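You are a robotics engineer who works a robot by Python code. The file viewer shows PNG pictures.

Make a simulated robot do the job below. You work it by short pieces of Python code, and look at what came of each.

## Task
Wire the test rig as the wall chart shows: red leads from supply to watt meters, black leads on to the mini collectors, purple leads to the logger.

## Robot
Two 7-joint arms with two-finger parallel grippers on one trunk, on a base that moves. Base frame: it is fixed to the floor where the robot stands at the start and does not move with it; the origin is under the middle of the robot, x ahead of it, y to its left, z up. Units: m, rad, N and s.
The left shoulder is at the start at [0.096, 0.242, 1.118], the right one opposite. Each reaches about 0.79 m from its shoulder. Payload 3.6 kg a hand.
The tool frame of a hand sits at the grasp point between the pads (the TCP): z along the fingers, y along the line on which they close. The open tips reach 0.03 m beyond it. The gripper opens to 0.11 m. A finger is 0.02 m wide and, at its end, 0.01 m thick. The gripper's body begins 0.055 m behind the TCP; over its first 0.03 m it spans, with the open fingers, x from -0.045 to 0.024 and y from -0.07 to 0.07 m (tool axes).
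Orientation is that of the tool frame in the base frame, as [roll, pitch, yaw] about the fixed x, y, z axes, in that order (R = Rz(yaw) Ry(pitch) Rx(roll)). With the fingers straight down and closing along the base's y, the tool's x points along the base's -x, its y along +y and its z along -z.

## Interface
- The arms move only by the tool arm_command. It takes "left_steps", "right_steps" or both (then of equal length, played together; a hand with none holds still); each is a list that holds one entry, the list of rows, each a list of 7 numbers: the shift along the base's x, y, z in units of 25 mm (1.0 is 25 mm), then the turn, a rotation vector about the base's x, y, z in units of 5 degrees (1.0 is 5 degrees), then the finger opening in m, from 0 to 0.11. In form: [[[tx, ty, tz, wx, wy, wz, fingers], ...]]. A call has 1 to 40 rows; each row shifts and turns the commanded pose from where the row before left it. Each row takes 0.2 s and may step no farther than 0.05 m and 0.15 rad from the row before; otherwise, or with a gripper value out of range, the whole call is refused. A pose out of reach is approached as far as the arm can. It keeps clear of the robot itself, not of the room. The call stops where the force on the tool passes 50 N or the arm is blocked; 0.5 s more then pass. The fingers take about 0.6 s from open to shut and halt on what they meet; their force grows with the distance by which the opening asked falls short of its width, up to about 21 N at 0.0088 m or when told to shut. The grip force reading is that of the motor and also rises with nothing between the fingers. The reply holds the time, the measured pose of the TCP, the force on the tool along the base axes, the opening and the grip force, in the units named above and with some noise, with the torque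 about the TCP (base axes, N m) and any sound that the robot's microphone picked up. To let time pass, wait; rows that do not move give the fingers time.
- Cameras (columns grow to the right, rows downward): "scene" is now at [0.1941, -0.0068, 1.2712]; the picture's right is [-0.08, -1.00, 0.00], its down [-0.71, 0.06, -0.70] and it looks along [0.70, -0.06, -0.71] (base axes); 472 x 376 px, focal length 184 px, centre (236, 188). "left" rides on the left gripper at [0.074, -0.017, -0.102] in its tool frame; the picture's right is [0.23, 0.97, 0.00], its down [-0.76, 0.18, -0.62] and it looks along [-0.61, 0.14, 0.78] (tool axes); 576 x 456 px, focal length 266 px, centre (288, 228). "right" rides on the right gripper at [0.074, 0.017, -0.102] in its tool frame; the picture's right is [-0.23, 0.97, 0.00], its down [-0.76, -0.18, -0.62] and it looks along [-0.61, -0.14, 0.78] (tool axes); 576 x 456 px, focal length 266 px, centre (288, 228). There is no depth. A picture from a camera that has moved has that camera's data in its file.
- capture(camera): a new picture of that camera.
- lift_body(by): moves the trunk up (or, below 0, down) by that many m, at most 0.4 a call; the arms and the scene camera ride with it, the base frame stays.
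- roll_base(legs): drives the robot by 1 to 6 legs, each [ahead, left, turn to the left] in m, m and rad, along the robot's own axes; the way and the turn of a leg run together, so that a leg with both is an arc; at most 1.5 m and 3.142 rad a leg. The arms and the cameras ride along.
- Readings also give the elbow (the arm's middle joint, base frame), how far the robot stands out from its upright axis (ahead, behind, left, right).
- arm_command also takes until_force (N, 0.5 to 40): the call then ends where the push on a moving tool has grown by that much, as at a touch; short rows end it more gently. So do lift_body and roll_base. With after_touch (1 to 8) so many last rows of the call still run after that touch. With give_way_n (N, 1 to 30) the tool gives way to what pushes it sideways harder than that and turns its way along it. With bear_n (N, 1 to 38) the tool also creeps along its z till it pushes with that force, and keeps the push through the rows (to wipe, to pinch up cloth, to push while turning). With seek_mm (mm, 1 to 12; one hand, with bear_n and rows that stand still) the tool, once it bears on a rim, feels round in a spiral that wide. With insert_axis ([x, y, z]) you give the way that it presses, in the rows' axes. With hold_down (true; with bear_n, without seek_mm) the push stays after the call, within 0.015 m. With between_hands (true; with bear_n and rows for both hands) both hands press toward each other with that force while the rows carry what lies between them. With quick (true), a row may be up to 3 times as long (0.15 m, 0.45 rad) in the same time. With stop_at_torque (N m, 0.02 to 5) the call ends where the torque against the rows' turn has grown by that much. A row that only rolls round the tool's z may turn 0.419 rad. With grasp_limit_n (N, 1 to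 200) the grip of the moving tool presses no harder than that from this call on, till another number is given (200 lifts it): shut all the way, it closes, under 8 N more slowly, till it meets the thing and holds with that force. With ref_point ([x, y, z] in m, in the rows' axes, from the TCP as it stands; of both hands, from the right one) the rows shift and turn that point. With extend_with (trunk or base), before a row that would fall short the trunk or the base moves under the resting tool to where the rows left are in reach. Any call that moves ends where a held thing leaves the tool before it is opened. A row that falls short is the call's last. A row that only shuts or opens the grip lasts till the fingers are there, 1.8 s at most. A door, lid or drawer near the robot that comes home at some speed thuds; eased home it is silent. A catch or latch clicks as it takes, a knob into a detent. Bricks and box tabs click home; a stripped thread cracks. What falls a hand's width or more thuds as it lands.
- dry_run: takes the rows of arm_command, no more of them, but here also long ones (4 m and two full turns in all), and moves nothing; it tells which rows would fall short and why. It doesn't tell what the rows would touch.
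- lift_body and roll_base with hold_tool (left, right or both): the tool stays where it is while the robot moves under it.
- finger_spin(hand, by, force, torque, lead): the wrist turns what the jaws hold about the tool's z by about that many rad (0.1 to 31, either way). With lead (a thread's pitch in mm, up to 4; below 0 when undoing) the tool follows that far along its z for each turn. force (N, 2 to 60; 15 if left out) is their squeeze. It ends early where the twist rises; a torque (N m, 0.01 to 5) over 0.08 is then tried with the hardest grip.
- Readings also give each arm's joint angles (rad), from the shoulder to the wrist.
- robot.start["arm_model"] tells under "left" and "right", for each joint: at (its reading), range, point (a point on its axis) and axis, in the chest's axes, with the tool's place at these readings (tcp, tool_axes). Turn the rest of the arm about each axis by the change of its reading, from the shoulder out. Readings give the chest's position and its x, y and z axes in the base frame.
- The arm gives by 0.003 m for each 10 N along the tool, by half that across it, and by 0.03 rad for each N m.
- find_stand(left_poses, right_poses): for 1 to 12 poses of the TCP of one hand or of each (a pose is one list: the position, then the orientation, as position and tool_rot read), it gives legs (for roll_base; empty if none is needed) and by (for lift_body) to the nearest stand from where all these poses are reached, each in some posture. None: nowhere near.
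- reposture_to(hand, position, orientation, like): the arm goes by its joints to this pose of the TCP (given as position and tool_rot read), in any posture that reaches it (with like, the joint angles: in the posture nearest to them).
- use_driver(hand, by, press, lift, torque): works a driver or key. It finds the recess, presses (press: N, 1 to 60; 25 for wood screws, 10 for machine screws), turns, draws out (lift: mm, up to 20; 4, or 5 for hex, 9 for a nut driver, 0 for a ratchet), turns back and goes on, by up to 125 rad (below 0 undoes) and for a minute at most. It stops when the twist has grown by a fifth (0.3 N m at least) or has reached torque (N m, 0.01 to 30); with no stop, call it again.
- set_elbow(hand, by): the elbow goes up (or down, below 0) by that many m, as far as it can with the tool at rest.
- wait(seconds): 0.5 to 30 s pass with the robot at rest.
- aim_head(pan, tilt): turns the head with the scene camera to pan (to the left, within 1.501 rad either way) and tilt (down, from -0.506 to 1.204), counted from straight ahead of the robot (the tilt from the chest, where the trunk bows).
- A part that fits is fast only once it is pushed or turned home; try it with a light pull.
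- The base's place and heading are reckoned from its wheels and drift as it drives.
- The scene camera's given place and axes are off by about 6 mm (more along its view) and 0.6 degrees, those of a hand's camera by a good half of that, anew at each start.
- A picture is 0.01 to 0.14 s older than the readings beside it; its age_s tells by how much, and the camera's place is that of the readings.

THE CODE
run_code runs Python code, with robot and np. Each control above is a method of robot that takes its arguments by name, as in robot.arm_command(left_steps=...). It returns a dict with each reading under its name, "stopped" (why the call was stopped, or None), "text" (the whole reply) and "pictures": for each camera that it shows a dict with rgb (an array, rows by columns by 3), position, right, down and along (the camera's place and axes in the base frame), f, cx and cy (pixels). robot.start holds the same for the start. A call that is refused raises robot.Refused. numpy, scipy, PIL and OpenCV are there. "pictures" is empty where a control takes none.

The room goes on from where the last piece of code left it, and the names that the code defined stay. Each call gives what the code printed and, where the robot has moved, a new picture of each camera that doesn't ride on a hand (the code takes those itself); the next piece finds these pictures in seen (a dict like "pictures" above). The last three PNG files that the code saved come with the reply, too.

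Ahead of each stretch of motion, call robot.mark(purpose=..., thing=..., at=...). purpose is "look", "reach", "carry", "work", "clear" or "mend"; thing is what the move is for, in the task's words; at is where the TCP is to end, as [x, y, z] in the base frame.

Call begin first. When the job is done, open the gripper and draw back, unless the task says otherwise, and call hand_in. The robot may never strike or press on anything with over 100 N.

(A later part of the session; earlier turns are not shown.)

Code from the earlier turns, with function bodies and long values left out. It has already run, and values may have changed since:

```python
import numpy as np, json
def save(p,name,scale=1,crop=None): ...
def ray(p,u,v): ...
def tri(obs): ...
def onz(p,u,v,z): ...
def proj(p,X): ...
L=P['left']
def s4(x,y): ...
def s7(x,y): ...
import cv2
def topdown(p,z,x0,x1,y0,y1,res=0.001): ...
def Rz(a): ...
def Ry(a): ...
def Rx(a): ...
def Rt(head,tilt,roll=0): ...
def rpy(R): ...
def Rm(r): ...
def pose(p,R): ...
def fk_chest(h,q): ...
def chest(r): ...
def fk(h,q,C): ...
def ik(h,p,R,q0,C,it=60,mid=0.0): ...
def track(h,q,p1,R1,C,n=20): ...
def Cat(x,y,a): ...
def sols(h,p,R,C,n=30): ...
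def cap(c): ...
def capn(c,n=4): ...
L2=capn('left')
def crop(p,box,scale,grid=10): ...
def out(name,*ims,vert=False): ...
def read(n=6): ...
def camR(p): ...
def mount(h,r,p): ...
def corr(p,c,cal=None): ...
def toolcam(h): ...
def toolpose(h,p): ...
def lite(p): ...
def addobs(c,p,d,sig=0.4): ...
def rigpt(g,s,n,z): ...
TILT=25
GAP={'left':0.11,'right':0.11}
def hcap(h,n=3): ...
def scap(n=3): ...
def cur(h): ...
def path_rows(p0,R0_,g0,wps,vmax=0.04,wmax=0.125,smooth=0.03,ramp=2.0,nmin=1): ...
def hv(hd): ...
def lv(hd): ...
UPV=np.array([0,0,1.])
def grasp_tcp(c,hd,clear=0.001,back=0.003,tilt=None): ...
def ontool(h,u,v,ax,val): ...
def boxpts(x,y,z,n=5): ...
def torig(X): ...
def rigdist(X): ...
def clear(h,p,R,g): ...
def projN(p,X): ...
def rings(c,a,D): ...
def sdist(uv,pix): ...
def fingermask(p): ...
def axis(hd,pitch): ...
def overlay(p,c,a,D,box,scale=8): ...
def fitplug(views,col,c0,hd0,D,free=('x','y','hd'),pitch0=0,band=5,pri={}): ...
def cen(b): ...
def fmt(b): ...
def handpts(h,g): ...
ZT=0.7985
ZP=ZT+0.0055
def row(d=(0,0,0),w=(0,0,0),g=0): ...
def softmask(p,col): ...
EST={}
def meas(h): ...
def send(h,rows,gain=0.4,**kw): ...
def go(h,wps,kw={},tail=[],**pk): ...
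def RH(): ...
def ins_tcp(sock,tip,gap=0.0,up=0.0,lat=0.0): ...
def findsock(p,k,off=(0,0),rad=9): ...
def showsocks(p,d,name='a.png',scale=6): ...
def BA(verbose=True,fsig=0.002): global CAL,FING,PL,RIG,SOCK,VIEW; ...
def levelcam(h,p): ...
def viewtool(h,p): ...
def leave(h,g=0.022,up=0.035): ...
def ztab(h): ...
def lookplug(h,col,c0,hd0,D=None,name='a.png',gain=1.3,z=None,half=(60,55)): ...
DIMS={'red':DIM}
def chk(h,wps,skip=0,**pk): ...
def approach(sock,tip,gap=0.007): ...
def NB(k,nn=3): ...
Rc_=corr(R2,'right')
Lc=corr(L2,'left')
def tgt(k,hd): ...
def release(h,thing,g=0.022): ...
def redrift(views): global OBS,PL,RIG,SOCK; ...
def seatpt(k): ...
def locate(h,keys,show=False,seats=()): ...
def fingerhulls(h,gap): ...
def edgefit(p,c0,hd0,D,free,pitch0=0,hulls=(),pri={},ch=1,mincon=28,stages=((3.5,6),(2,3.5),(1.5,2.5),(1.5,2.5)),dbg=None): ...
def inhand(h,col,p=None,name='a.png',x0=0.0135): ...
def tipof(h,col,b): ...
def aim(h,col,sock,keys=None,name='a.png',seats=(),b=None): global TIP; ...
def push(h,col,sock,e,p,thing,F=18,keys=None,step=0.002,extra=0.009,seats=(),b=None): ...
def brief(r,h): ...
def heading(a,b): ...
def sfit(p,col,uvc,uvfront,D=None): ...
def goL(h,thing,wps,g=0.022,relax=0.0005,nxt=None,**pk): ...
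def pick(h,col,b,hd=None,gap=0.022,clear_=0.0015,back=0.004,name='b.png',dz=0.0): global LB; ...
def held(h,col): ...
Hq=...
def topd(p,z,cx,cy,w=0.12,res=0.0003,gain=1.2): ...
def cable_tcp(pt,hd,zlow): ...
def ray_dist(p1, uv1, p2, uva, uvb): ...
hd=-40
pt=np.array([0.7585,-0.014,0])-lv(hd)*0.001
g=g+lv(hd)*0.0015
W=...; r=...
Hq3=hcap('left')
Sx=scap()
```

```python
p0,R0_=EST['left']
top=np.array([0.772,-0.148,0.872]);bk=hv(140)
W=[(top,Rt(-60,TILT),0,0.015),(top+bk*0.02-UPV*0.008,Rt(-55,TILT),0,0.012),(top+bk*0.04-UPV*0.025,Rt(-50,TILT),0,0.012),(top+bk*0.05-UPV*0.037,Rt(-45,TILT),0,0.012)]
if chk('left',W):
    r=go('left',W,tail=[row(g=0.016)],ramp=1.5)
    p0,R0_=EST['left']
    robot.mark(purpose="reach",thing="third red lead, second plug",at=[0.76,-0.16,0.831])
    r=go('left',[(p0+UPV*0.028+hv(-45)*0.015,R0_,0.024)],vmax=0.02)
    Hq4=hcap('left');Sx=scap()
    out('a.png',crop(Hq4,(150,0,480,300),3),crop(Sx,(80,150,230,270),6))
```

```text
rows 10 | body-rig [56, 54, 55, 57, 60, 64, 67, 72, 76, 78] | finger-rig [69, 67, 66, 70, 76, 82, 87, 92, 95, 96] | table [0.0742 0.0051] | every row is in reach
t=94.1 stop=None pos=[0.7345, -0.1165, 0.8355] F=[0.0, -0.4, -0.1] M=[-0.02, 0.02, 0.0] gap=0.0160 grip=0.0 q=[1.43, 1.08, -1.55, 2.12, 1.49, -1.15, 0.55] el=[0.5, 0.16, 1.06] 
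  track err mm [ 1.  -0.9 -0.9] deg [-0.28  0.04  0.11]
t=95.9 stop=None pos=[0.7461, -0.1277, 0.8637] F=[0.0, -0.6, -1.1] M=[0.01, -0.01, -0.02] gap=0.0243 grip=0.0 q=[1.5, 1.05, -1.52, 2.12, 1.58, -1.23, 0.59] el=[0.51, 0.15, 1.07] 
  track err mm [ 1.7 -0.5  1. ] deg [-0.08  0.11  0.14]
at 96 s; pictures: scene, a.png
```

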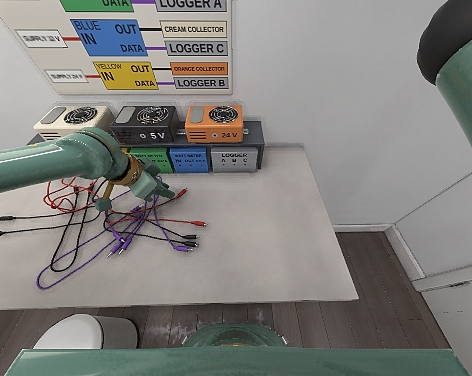

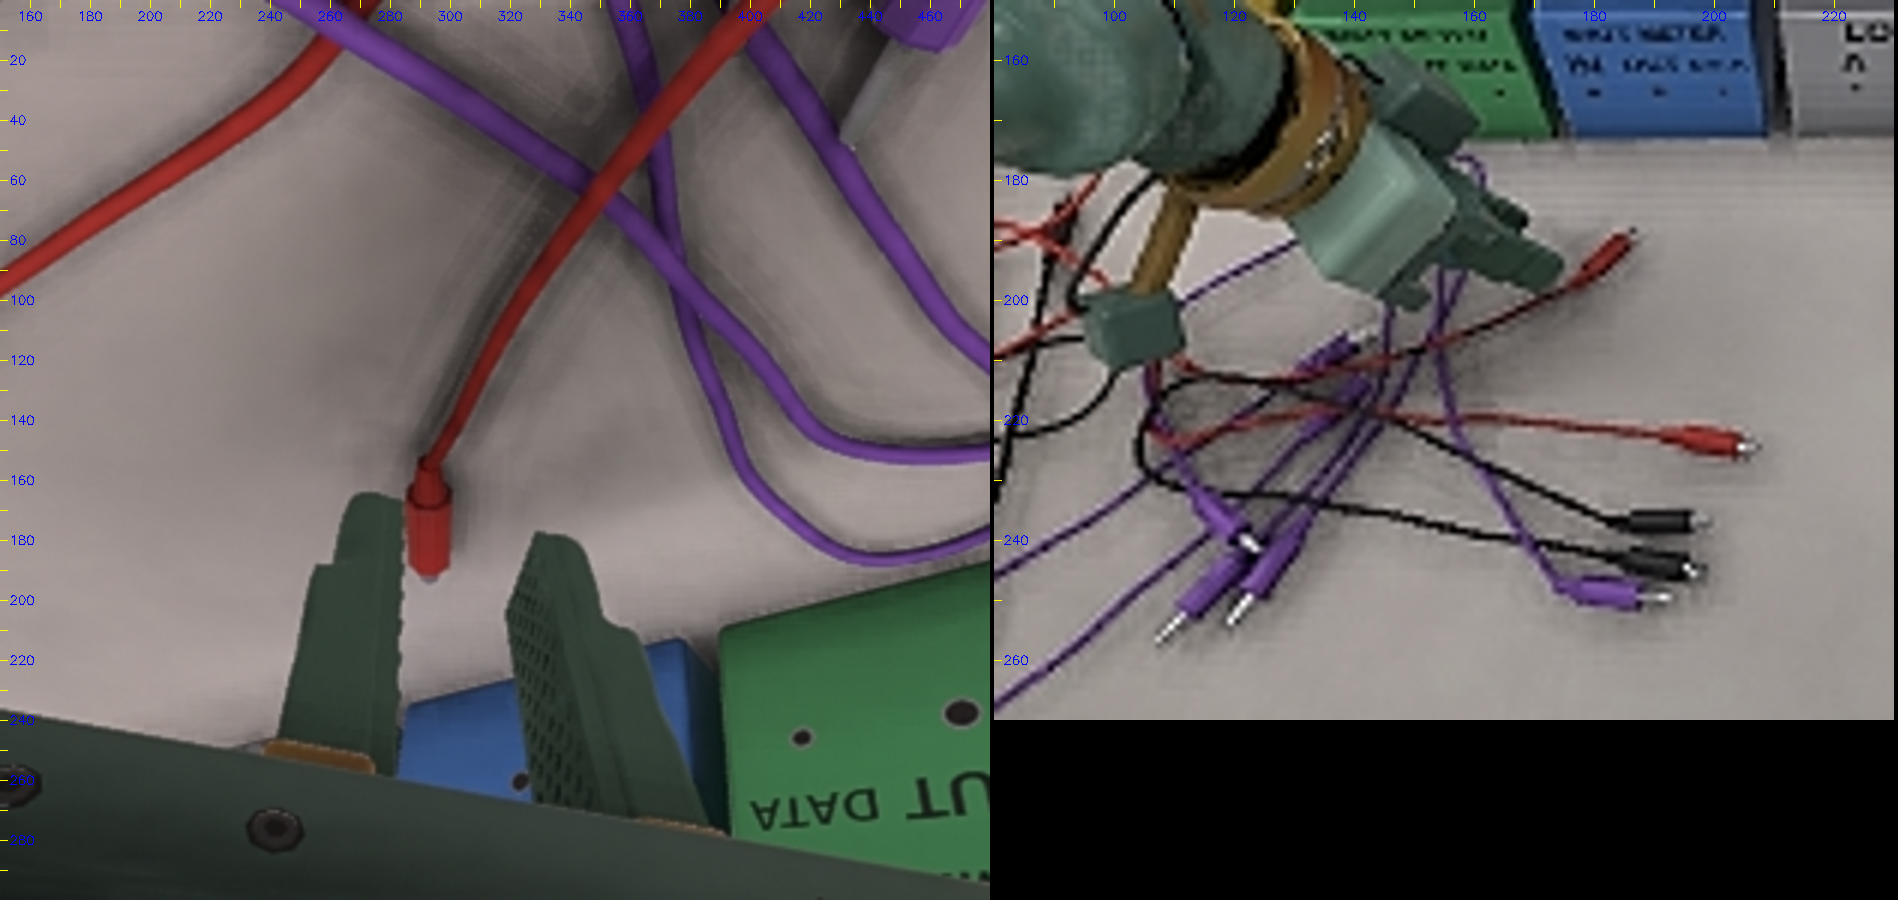

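```python
c0=onz(Hq4,293,177,ZP);b,q=lookplug('left','red',c0,-32,name='c.png')
if b['rms']<0.2:
  bi=pick('left','red',b)
  p0,R0_=EST['left']
  if held('left','red'):
    TIP=np.array([0.036,0.0004,-0.0272])
    W=[(p0+[-0.005,0.015,0.05],Rt(-25,TILT),0,0.025),(np.array([0.77,-0.06,0.905]),Rt(0,TILT),0,0.035)]+approach('gI',TIP)
    if chk('left',W):
        robot.mark(purpose="carry",thing="third red lead, plug to green watt meter IN",at=ins_tcp(SOCK['gI'],TIP,-0.0095).tolist())
        r=go('left',W)
        e,p=aim('left','red','gI',keys=['yO','gO','gD','bI','bO'],seats=['yI'])
```

```text
plug [ 0.7766 -0.1599  0.804 ] hd -31.5 rms 0.10
t=98.4 stop=None pos=[0.7659, -0.1523, 0.8314] F=[0.7, -0.3, 1.2] M=[-0.03, 0.02, -0.01] gap=0.0101 grip=21.2 q=[1.44, 0.91, -1.56, 2.06, 1.37, -1.28, 0.98] el=[0.54, 0.13, 1.05] 
  track err mm [-0.1  0.9 -0.7] deg [0.1  0.18 0.18]
  in hand x 0.0145 z -0.0265 pitch 0.0 rms 0.14 n 36
rows 12 | body-rig [61, 67, 79, 81, 80, 78, 76, 72, 63, 53, 46, 44] | finger-rig [68, 69, 70, 68, 64, 61, 56, 50, 41, 31, 24, 21] | table [0.0729 0.0036] | every row is in reach
t=101.1 stop=None pos=[0.8029, -0.027, 0.8652] F=[-1.1, -0.1, 0.0] M=[0.02, 0.03, -0.02] gap=0.0101 grip=21.5 q=[1.54, 1.06, -1.55, 1.96, 1.42, -1.42, 1.43] el=[0.51, 0.16, 1.08] 
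  track err mm [-0.3  0.8  0.6] deg [ 0.05 -0.08 -0.32]
  located by ['yO', 'gO', 'gD', 'bI', 'bO', 'yI'] shift mm [-0.2  0.1 -1. ] mrad [-2.5  0.1  0.3] res px [-0.  -0.1  0.1 -0.   0.2  0.1  0.  -0.  -0.1  0.1 -0.2 -0.7]
  in hand x 0.0152 z -0.0274 pitch -2.3 rms 0.24 n 80
  tip - socket (s,n,z) mm [ 0.72 -5.19 -1.33] pitch -2.2 yaw -0.3
at 101 s; pictures: scene, c.png, b.png, a.png
```

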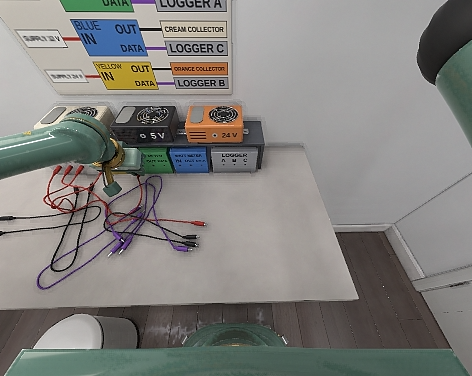

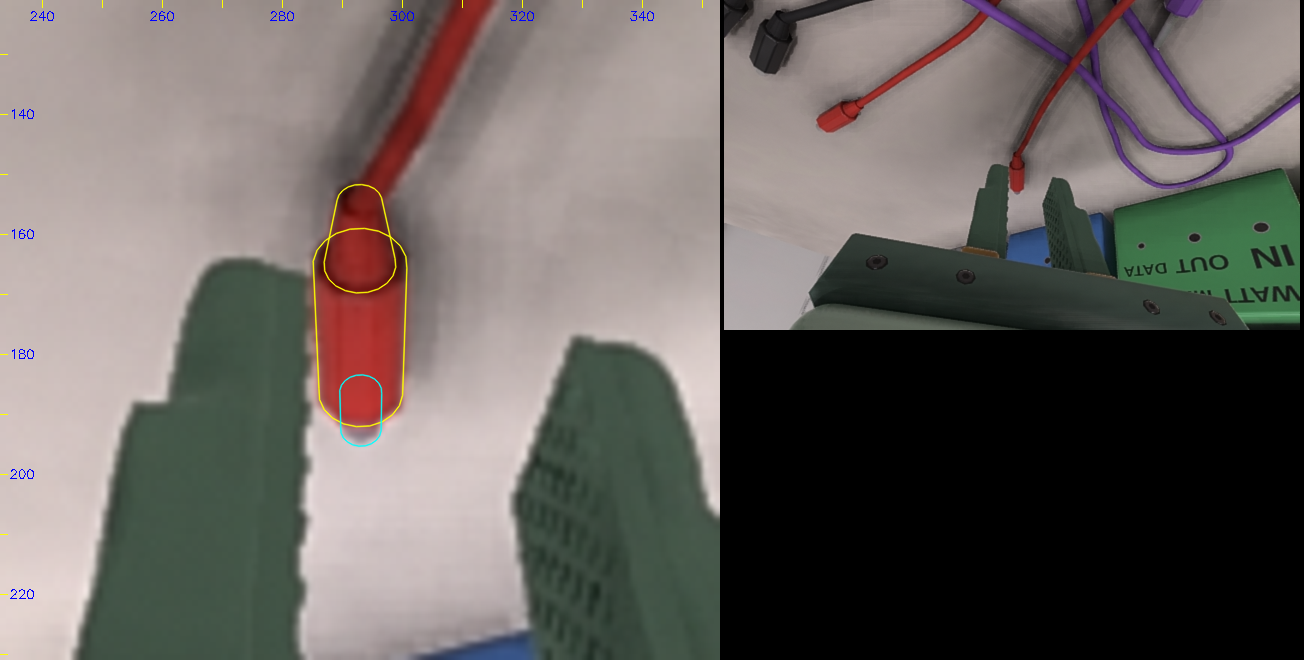

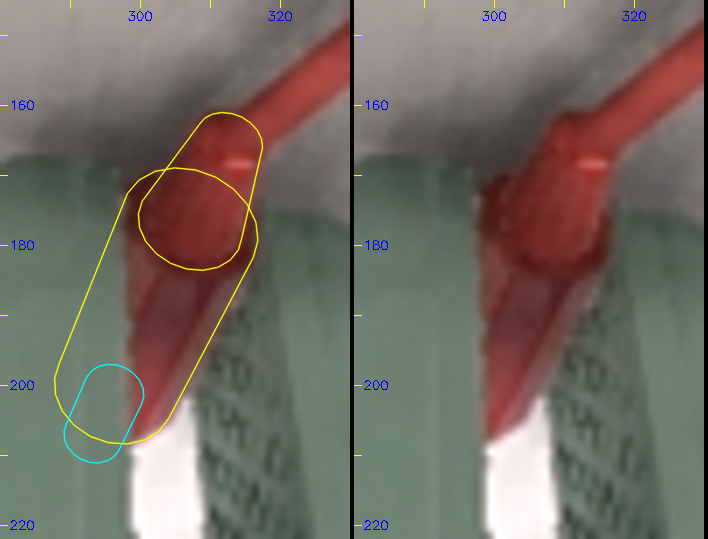

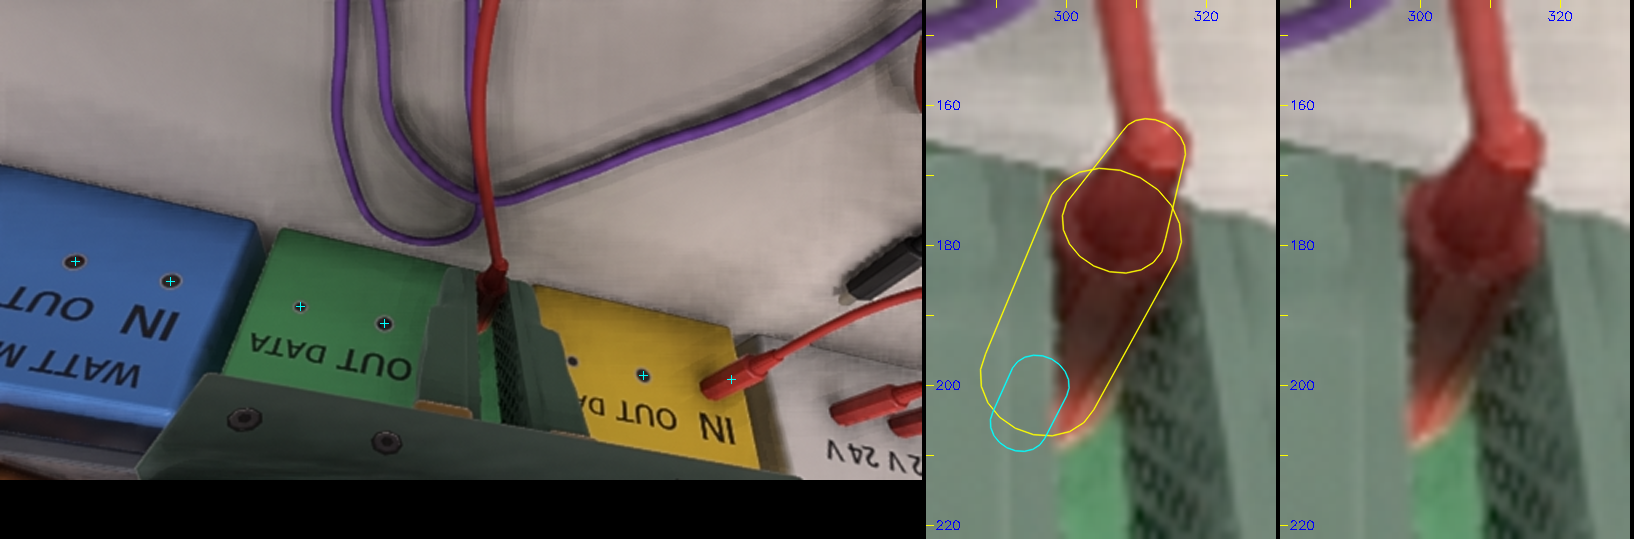

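```python
K=['yO','gO','gD','bI','bO']
e,p=aim('left','red','gI',keys=K,b=bi)
r,e2,p=push('left','red','gI',e,p,"third red lead, plug into green watt meter IN",keys=K,F=16,extra=0.012,b=bi)
Sx=scap(6);out('b.png',crop(Sx,(20,150,230,290),7))
bR3a=sfit(Sx,'red',(199.5,223.7),(205,224.3))
```

```text
located by ['yO', 'gO', 'gD', 'bI', 'bO'] shift mm [-0.2  0.  -0.9] mrad [-2.   0.2  0.3] res px [-0.1 -0.2  0.1 -0.1  0.1  0.1  0.   0.  -0.1  0.1]
  in hand x 0.0152 z -0.0274 pitch -2.2 rms 0.22 n 75
  tip - socket (s,n,z) mm [ 0.74 -5.93  0.51] pitch 0.1 yaw -0.3
t=104.3 stop=stopped in row 13 (left hand): the force on the tool changed by as much as was asked; the commanded pose now l pos=[0.82, -0.0255, 0.8649] F=[-5.0, 0.8, 1.6] M=[0.03, 0.12, 0.06] gap=0.0101 grip=21.2 q=[1.55, 1.01, -1.54, 1.88, 1.46, -1.42, 1.39] el=[0.52, 0.15, 1.08] ['heard: snap']
  located by ['yO', 'gO', 'gD', 'bI', 'bO'] shift mm [ 0.8 -0.3  0.1] mrad [-0.  -0.1 -1.1] res px [-0.2  0.   0.1  0.   0.1  0.   0.  -0.  -0.1 -0.1]
  in hand x 0.0156 z -0.0269 pitch -0.2 rms 0.12 n 39
  tip - socket (s,n,z) mm [0.11 9.16 0.16] pitch -0.8 yaw -0.1
  scene fit [ 0.6797 -0.2331  0.804 ] hd -93.2 (-92.0) rms 0.21 rig [-0.158 -0.187]
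at 104 s; pictures: scene, a.png, b.png
```

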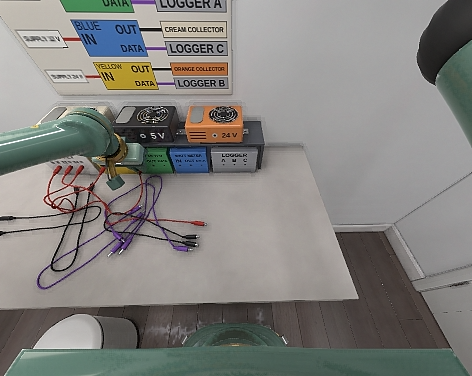

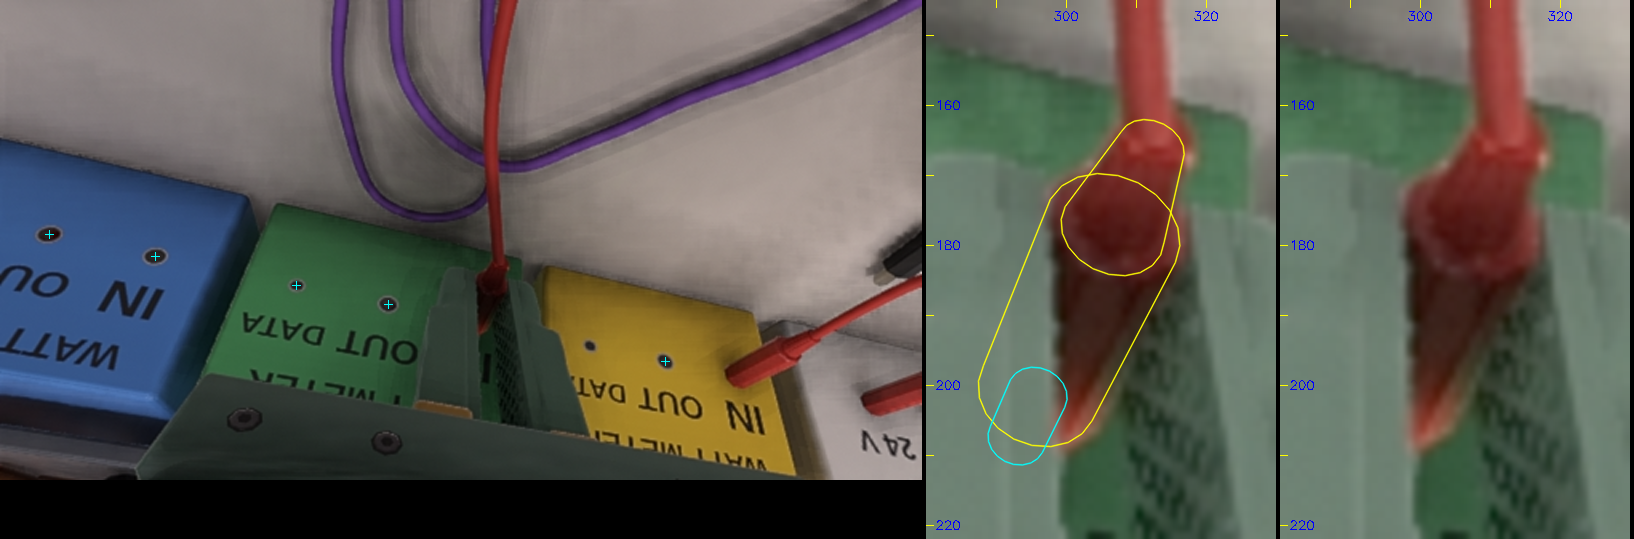

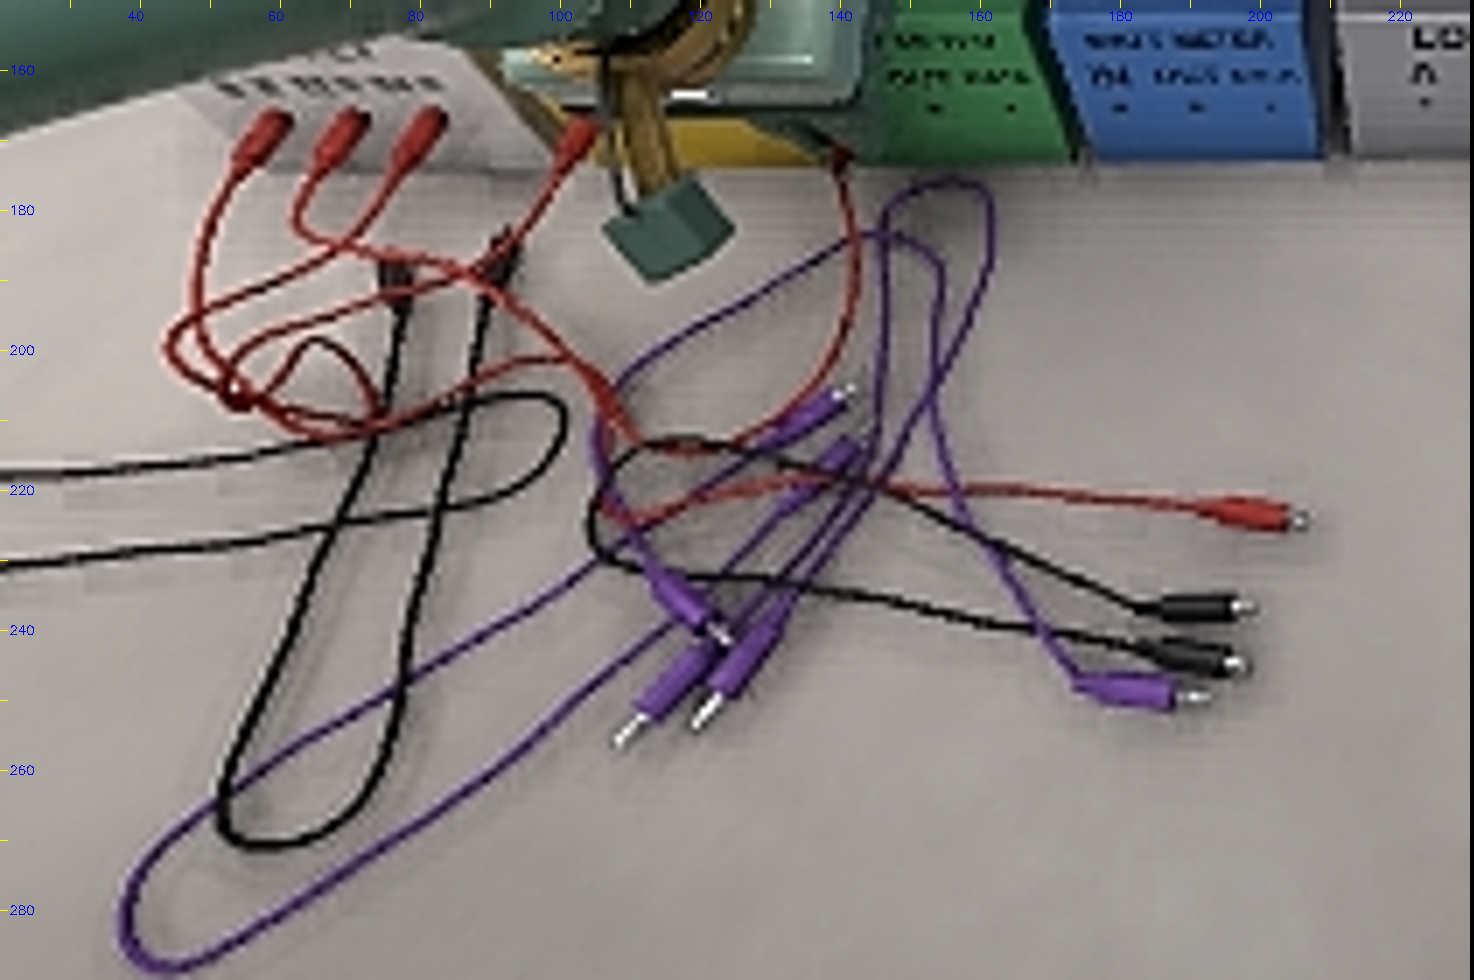

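```python
def hover(c,hd,up=0.035): return grasp_tcp(c,hd,back=0.004)+UPV*up-hv(hd)*0.006
c=cen(bR3a);hd=-93;hov=hover(c,hd)
W=[leave('left'),(np.array([0.745,-0.11,0.925]),Rt(-40,TILT),0.024),(hov+UPV*0.02+[0.005,0.015,0],Rt(hd+8,TILT),0.024),(hov,Rt(hd,TILT),0.024,0.025)]
GAP['left']=0.022
if chk('left',W,skip=1):
    r=goL('left',"third red lead, plug in green watt meter IN",W,nxt=("second red lead, second plug",grasp_tcp(c,hd)))
    b,q=lookplug('left','red',c,hd)
```

```text
rows 18 | body-rig [29, 37, 46, 52, 59, 66, 74, 82, 87, 92, 98, 104, 112, 121, 122, 122, 121, 121] | finger-rig [8, 16, 25, 33, 41, 49, 58, 67, 77, 87, 98, 109, 120, 130, 142, 151, 154, 154] | table [0.1051 0.036 ] | every row is in reach
t=105.5 stop=None pos=[0.8212, -0.0253, 0.8643] F=[-1.1, -0.2, 0.6] M=[0.0, -0.01, 0.0] gap=0.0220 grip=0.1 q=[1.54, 1.02, -1.53, 1.89, 1.44, -1.41, 1.4] el=[0.52, 0.15, 1.08] 
  track err mm [ 1.9 -0.4 -1. ] deg [ 0.16 -0.73  0.17]
t=109.4 stop=None pos=[0.6812, -0.2145, 0.8649] F=[-0.3, 0.0, -0.5] M=[0.01, 0.0, -0.01] gap=0.0230 grip=0.0 q=[1.45, 0.87, -1.48, 2.14, 1.89, -1.36, -0.1] el=[0.55, 0.12, 1.05] 
  track err mm [ 0.4  0.3 -1.5] deg [-0.28  0.29  0.17]
  plug [ 0.6802 -0.233   0.804 ] hd -93.2 rms 0.07
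at 109 s; pictures: scene, a.png
```

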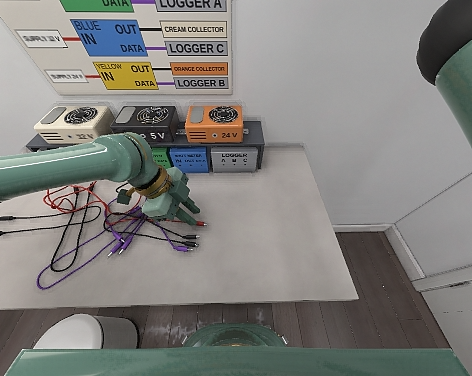

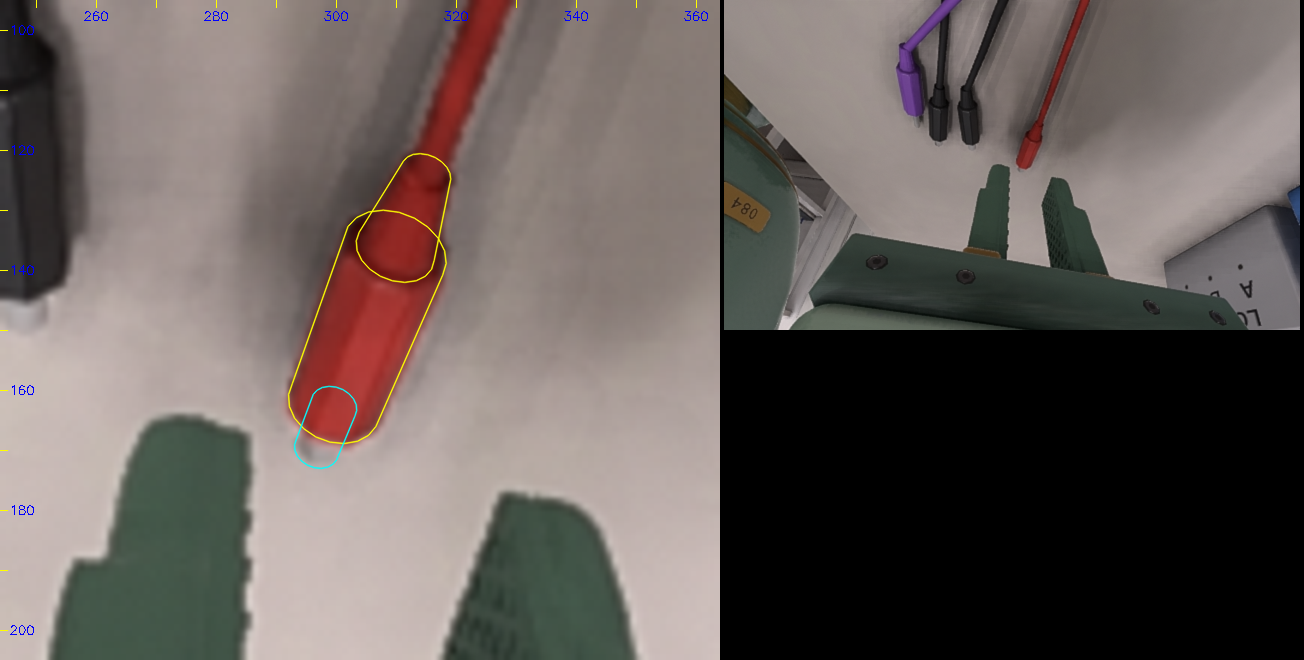

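```python
Hk=q
bi=pick('left','red',b)
p0,R0_=EST['left']
if held('left','red'):
    TIP=np.array([0.036,0.0004,-0.0272])
    W=[(p0+[0.02,0.003,0.045],Rt(-80,TILT),0,0.025),(np.array([0.77,-0.17,0.895]),Rt(-10,TILT),0,0.035)]+approach('bI',TIP)
    if chk('left',W):
        robot.mark(purpose="carry",thing="second red lead, plug to blue watt meter IN",at=ins_tcp(SOCK['bI'],TIP,-0.0095).tolist())
        r=go('left',W)
        K=['gO','bO','bD','lA','lB']
        e,p=aim('left','red','bI',keys=K)
```

```text
t=111.6 stop=None pos=[0.682, -0.2204, 0.8319] F=[0.7, 0.7, 2.1] M=[-0.02, -0.02, -0.02] gap=0.0102 grip=21.4 q=[1.38, 0.84, -1.49, 2.1, 1.79, -1.31, -0.13] el=[0.55, 0.12, 1.03] 
  track err mm [ 1.4 -0.7  1.2] deg [-0.36 -0.2  -0.08]
  in hand x 0.0115 z -0.0276 pitch -0.2 rms 0.08 n 33
rows 19 | body-rig [117, 114, 112, 111, 108, 104, 102, 101, 99, 96, 91, 87, 83, 78, 72, 64, 54, 46, 44] | finger-rig [157, 153, 144, 135, 127, 119, 111, 102, 94, 87, 80, 73, 66, 59, 51, 42, 32, 24, 21] | table [0.0734 0.0046] | every row is in reach
t=115.7 stop=None pos=[0.8159, -0.1459, 0.8639] F=[-0.2, 0.4, -0.3] M=[0.01, 0.0, 0.0] gap=0.0102 grip=20.8 q=[1.57, 0.73, -1.58, 1.93, 1.42, -1.61, 1.77] el=[0.58, 0.1, 1.06] 
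  track err mm [ 0.4 -0.9 -0.3] deg [ 0.42 -0.27 -0.  ]
  located by ['gO', 'bO', 'bD', 'lA'] shift mm [ 0.1 -0.5 -0.7] mrad [-1.1  0.1  0.7] res px [ 0.  -0.2 -0.  -0.  -0.   0.   0.   0.1]
  in hand x 0.0113 z -0.0282 pitch -2.5 rms 0.13 n 122
  tip - socket (s,n,z) mm [-0.49 -8.78 -2.41] pitch -2.2 yaw -0.0
at 116 s; pictures: scene, b.png, a.png
```

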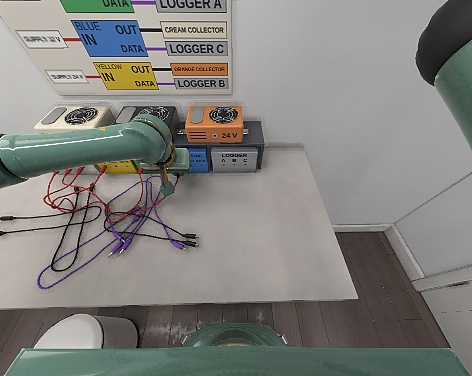

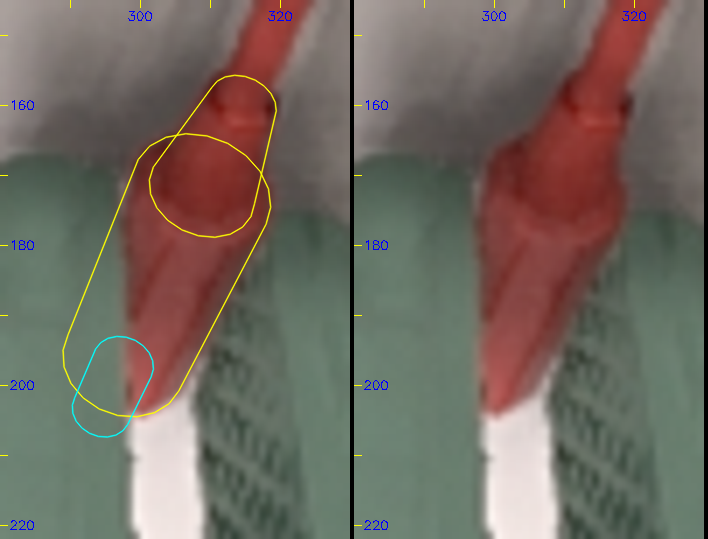

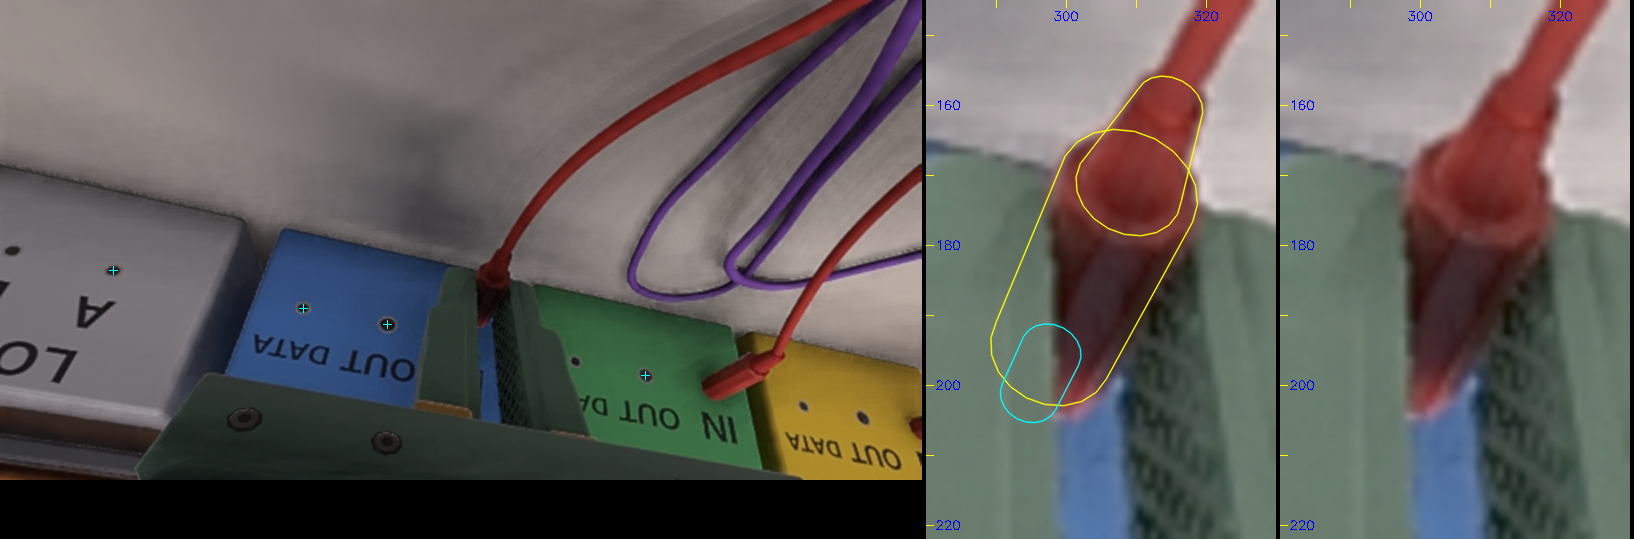

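```python
e,p=aim('left','red','bI',keys=K,b=bi)
r,e2,p=push('left','red','bI',e,p,"second red lead, plug into blue watt meter IN",keys=K,F=16,extra=0.012,b=bi)
Sx=scap(6);out('b.png',crop(Sx,(0,150,220,295),7))
# black and purple plug sizes from the last hover picture
DIMS['black']=dict(rb=0.006,Lb=0.027,r1=0.0045,r2=0.0028,Lc=0.011,rp=0.00275,Lp=0.0095)
DIMS['purple']=dict(rb=0.0056,Lb=0.027,r1=0.0042,r2=0.0026,Lc=0.011,rp=0.00175,Lp=0.014)
out('c.png',crop(Hk,(160,30,280,160),7),crop(Hq,(160,60,270,160),8))
```

```text
located by ['gO', 'bO', 'bD', 'lA'] shift mm [ 0.1 -0.5 -0.7] mrad [-1.1  0.1  0.7] res px [ 0.  -0.2 -0.  -0.  -0.   0.   0.   0.1]
  in hand x 0.0113 z -0.0280 pitch -1.8 rms 0.13 n 124
  tip - socket (s,n,z) mm [-0.5  -8.58 -0.86] pitch 0.1 yaw -0.0
t=119.4 stop=stopped in row 14 (left hand): the force on the tool changed by as much as was asked; the commanded pose now l pos=[0.8331, -0.1416, 0.8658] F=[-5.5, 2.9, 3.2] M=[0.05, 0.11, 0.08] gap=0.0102 grip=21.2 q=[1.57, 0.71, -1.56, 1.84, 1.44, -1.59, 1.7] el=[0.59, 0.08, 1.07] ['heard: snap']
  located by ['gO', 'bO', 'bD', 'lA'] shift mm [-0.2 -0.5  0.5] mrad [-0.6 -0.2  0.4] res px [ 0.  -0.   0.1 -0.  -0.1 -0.   0.   0.1]
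  no in-hand fit
  tip - socket (s,n,z) mm [ 0.11  9.45 -0.08] pitch -0.5 yaw 0.0
at 119 s; pictures: scene, a.png, b.png, c.png
```

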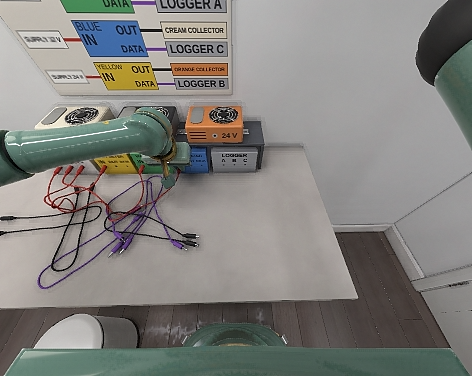

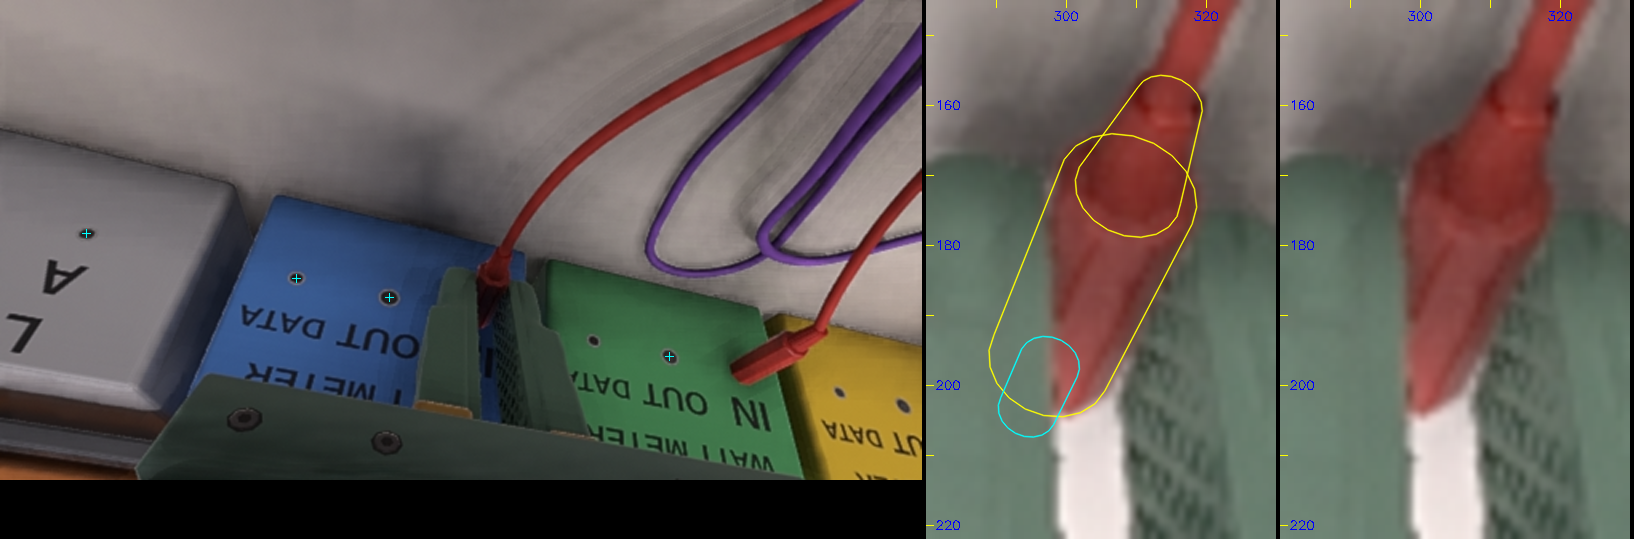

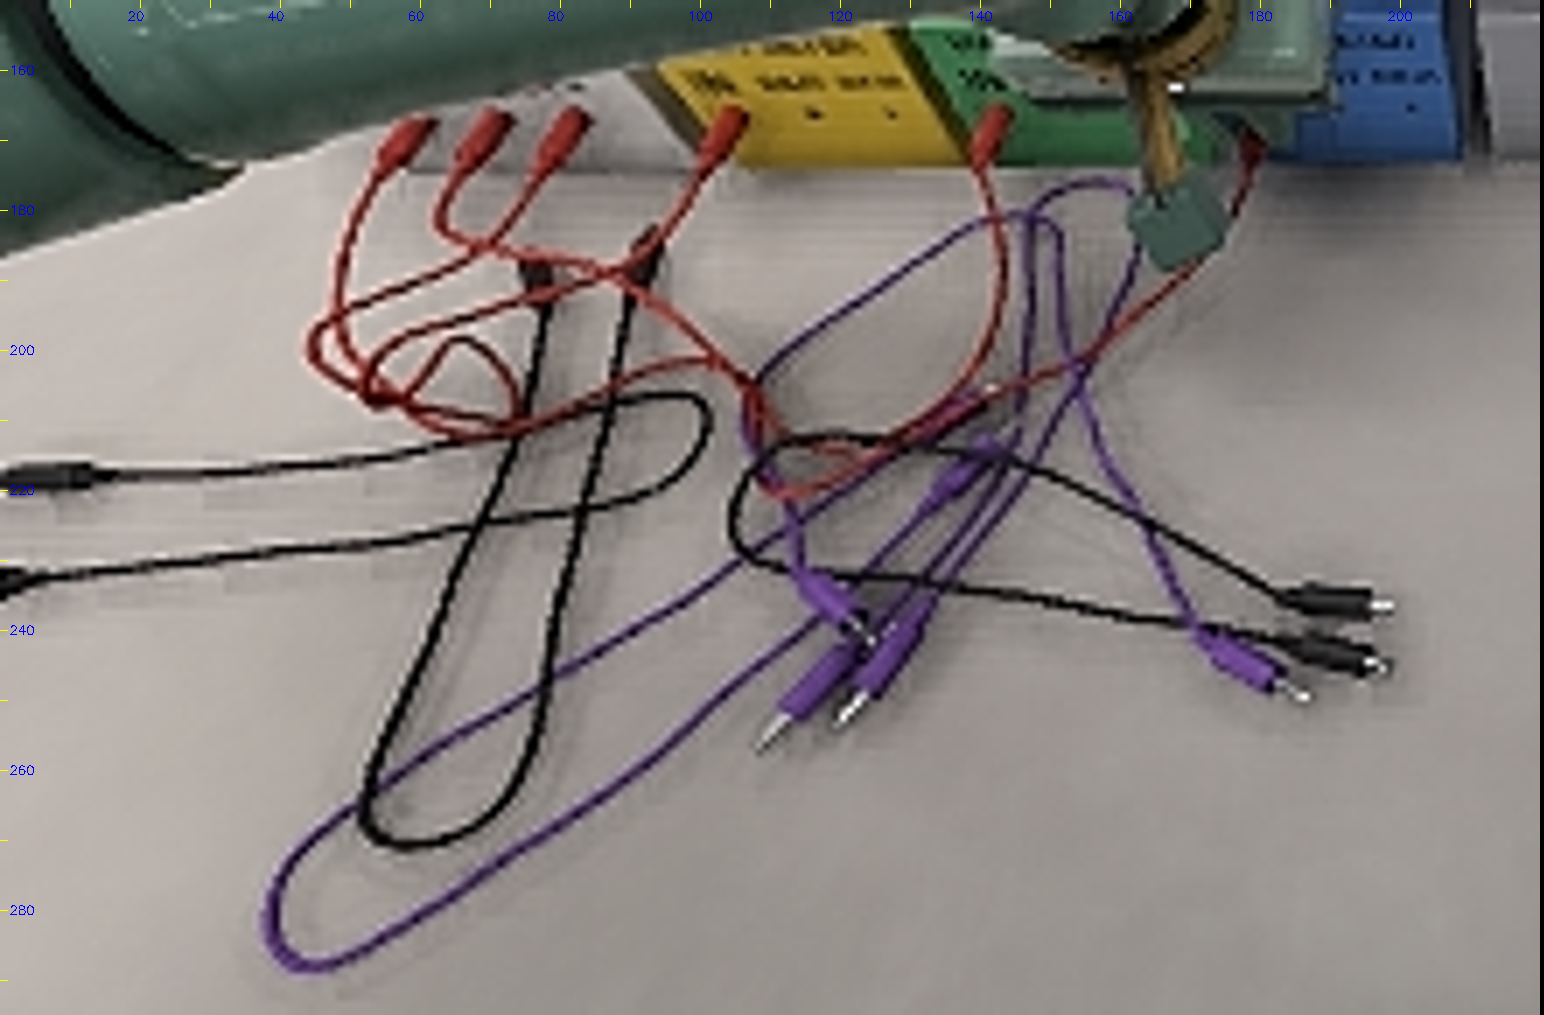

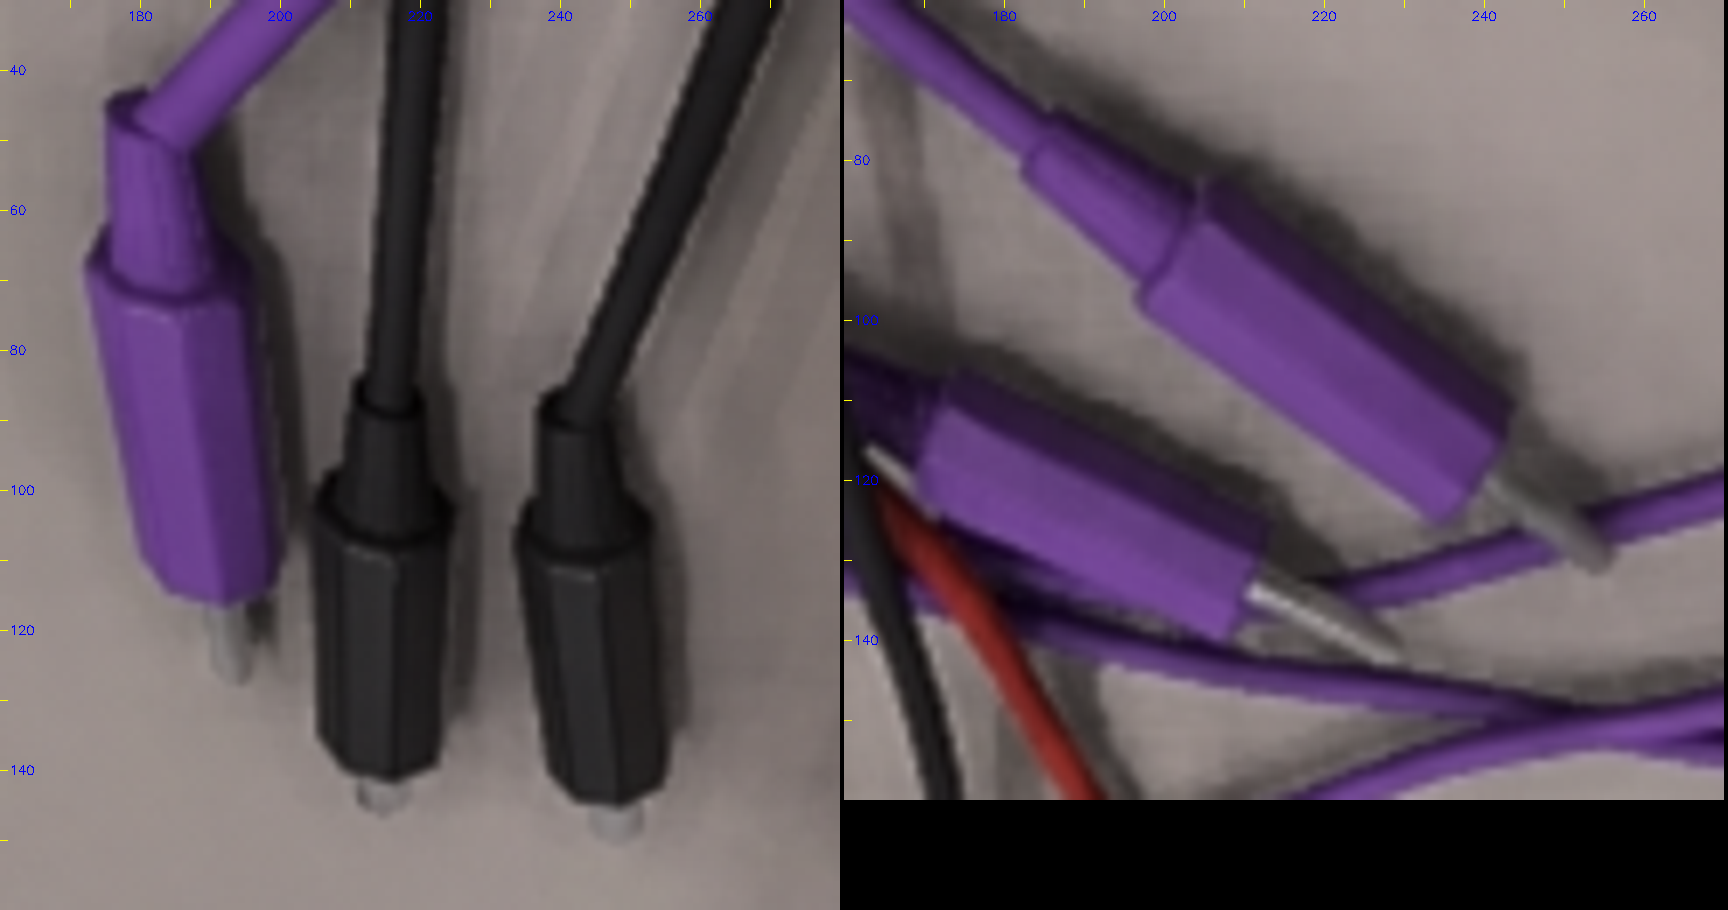

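```python
def bright(p,g=0.55): return dict(p,rgb=255*(np.asarray(p['rgb'],float)/200)**g)
out('a.png',crop(bright(L2),(315,0,435,90),8),crop(bright(L),(185,85,275,215),6))
ims=[]
for uv,hd in (((214.5,119),-100),((245.3,122),-90)):
    b=edgefit(Hk,onz(Hk,*uv,ZT+0.006),hd,DIMS['black'],('x','y','hd'))
    b=edgefit(Hk,cen(b),b['hd'],DIMS['black'],('x','y','hd','rb','Lb'));print(fmt(b))
    u=proj(Hk,cen(b));ims.append(overlay(Hk,cen(b),axis(b['hd'],0),b,(u[0]-22,u[1]-42,u[0]+22,u[1]+36),8))
for p_,uv,hd in ((Hk,(187,90),-90),(Hq,(221,104),-45)):
    b=fitplug([p_],'purple',onz(p_,*uv,ZT+0.0056),hd,DIMS['purple'],free=('x','y','hd','rb','Lb'));print(fmt(b))
    u=proj(p_,cen(b));ims.append(overlay(p_,cen(b),axis(b['hd'],0),b,(u[0]-(22 if p_ is Hk else 42),u[1]-50,u[0]+(22 if p_ is Hk else 38),u[1]+42),7))
out('b.png',*ims)
ims=[]
for uv,hd in (((532.3,35.2),100),((509,78.3),100)):
    b=edgefit(Lc,onz(Lc,*uv,ZT+0.006),hd,DIMS['black'],('x','y','hd','rb','Lb'),stages=((2,3),(1.5,2.5)));print(fmt(b))
    u=proj(Lc,cen(b));ims.append(overlay(Lc,cen(b),axis(b['hd'],0),b,(u[0]-28,u[1]-15,u[0]+22,u[1]+15),10))
b=edgefit(Rc_,onz(Rc_,387.3,35.5,ZT+0.006),-110,DIMS['black'],('x','y','hd','rb','Lb'),stages=((2,3),(1.5,2.5)));print(fmt(b))
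u=proj(Rc_,cen(b));ims.append(overlay(Rc_,cen(b),axis(b['hd'],0),b,(u[0]-22,u[1]-15,u[0]+22,u[1]+15),10))
out('c.png',*ims)
```

```text
{'x': 0.6235, 'y': -0.2215, 'z': 0.8045, 'hd': -94.5873, 'pitch': 0.0, 'rb': 0.0068, 'Lb': 0.023, 'r1': 0.0045, 'r2': 0.0028, 'Lc': 0.011, 'rp': 0.0027, 'Lp': 0.0095, 'rms': 0.3117, 'n': 546.0}
{'x': 0.6409, 'y': -0.2197, 'z': 0.8045, 'hd': -84.3552, 'pitch': 0.0, 'rb': 0.0058, 'Lb': 0.0244, 'r1': 0.0045, 'r2': 0.0028, 'Lc': 0.011, 'rp': 0.0027, 'Lp': 0.0095, 'rms': 0.242, 'n': 564.0}
{'x': 0.6089, 'y': -0.2055, 'z': 0.8041, 'hd': -92.8299, 'pitch': 0.0, 'rb': 0.0057, 'Lb': 0.0252, 'r1': 0.0042, 'r2': 0.0026, 'Lc': 0.011, 'rp': 0.0018, 'Lp': 0.014, 'rms': 0.111}
{'x': 0.7083, 'y': -0.0432, 'z': 0.8041, 'hd': -40.8536, 'pitch': 0.0, 'rb': 0.0055, 'Lb': 0.0251, 'r1': 0.0042, 'r2': 0.0026, 'Lc': 0.011, 'rp': 0.0018, 'Lp': 0.014, 'rms': 0.0648}
{'x': 0.6094, 'y': 0.2859, 'z': 0.8045, 'hd': 104.4416, 'pitch': 0.0, 'rb': 0.0055, 'Lb': 0.0254, 'r1': 0.0045, 'r2': 0.0028, 'Lc': 0.011, 'rp': 0.0027, 'Lp': 0.0095, 'rms': 0.1284, 'n': 356.0}
{'x': 0.6539, 'y': 0.2974, 'z': 0.8045, 'hd': 104.403, 'pitch': 0.0, 'rb': 0.0055, 'Lb': 0.0247, 'r1': 0.0045, 'r2': 0.0028, 'Lc': 0.011, 'rp': 0.0027, 'Lp': 0.0095, 'rms': 0.1047, 'n': 313.0}
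{'x': 0.6116, 'y': -0.5077, 'z': 0.8045, 'hd': -116.1882, 'pitch': 0.0, 'rb': 0.0056, 'Lb': 0.0254, 'r1': 0.0045, 'r2': 0.0028, 'Lc': 0.011, 'rp': 0.0027, 'Lp': 0.0095, 'rms': 0.2727, 'n': 348.0}
at 119 s; pictures: a.png, b.png, c.png
```

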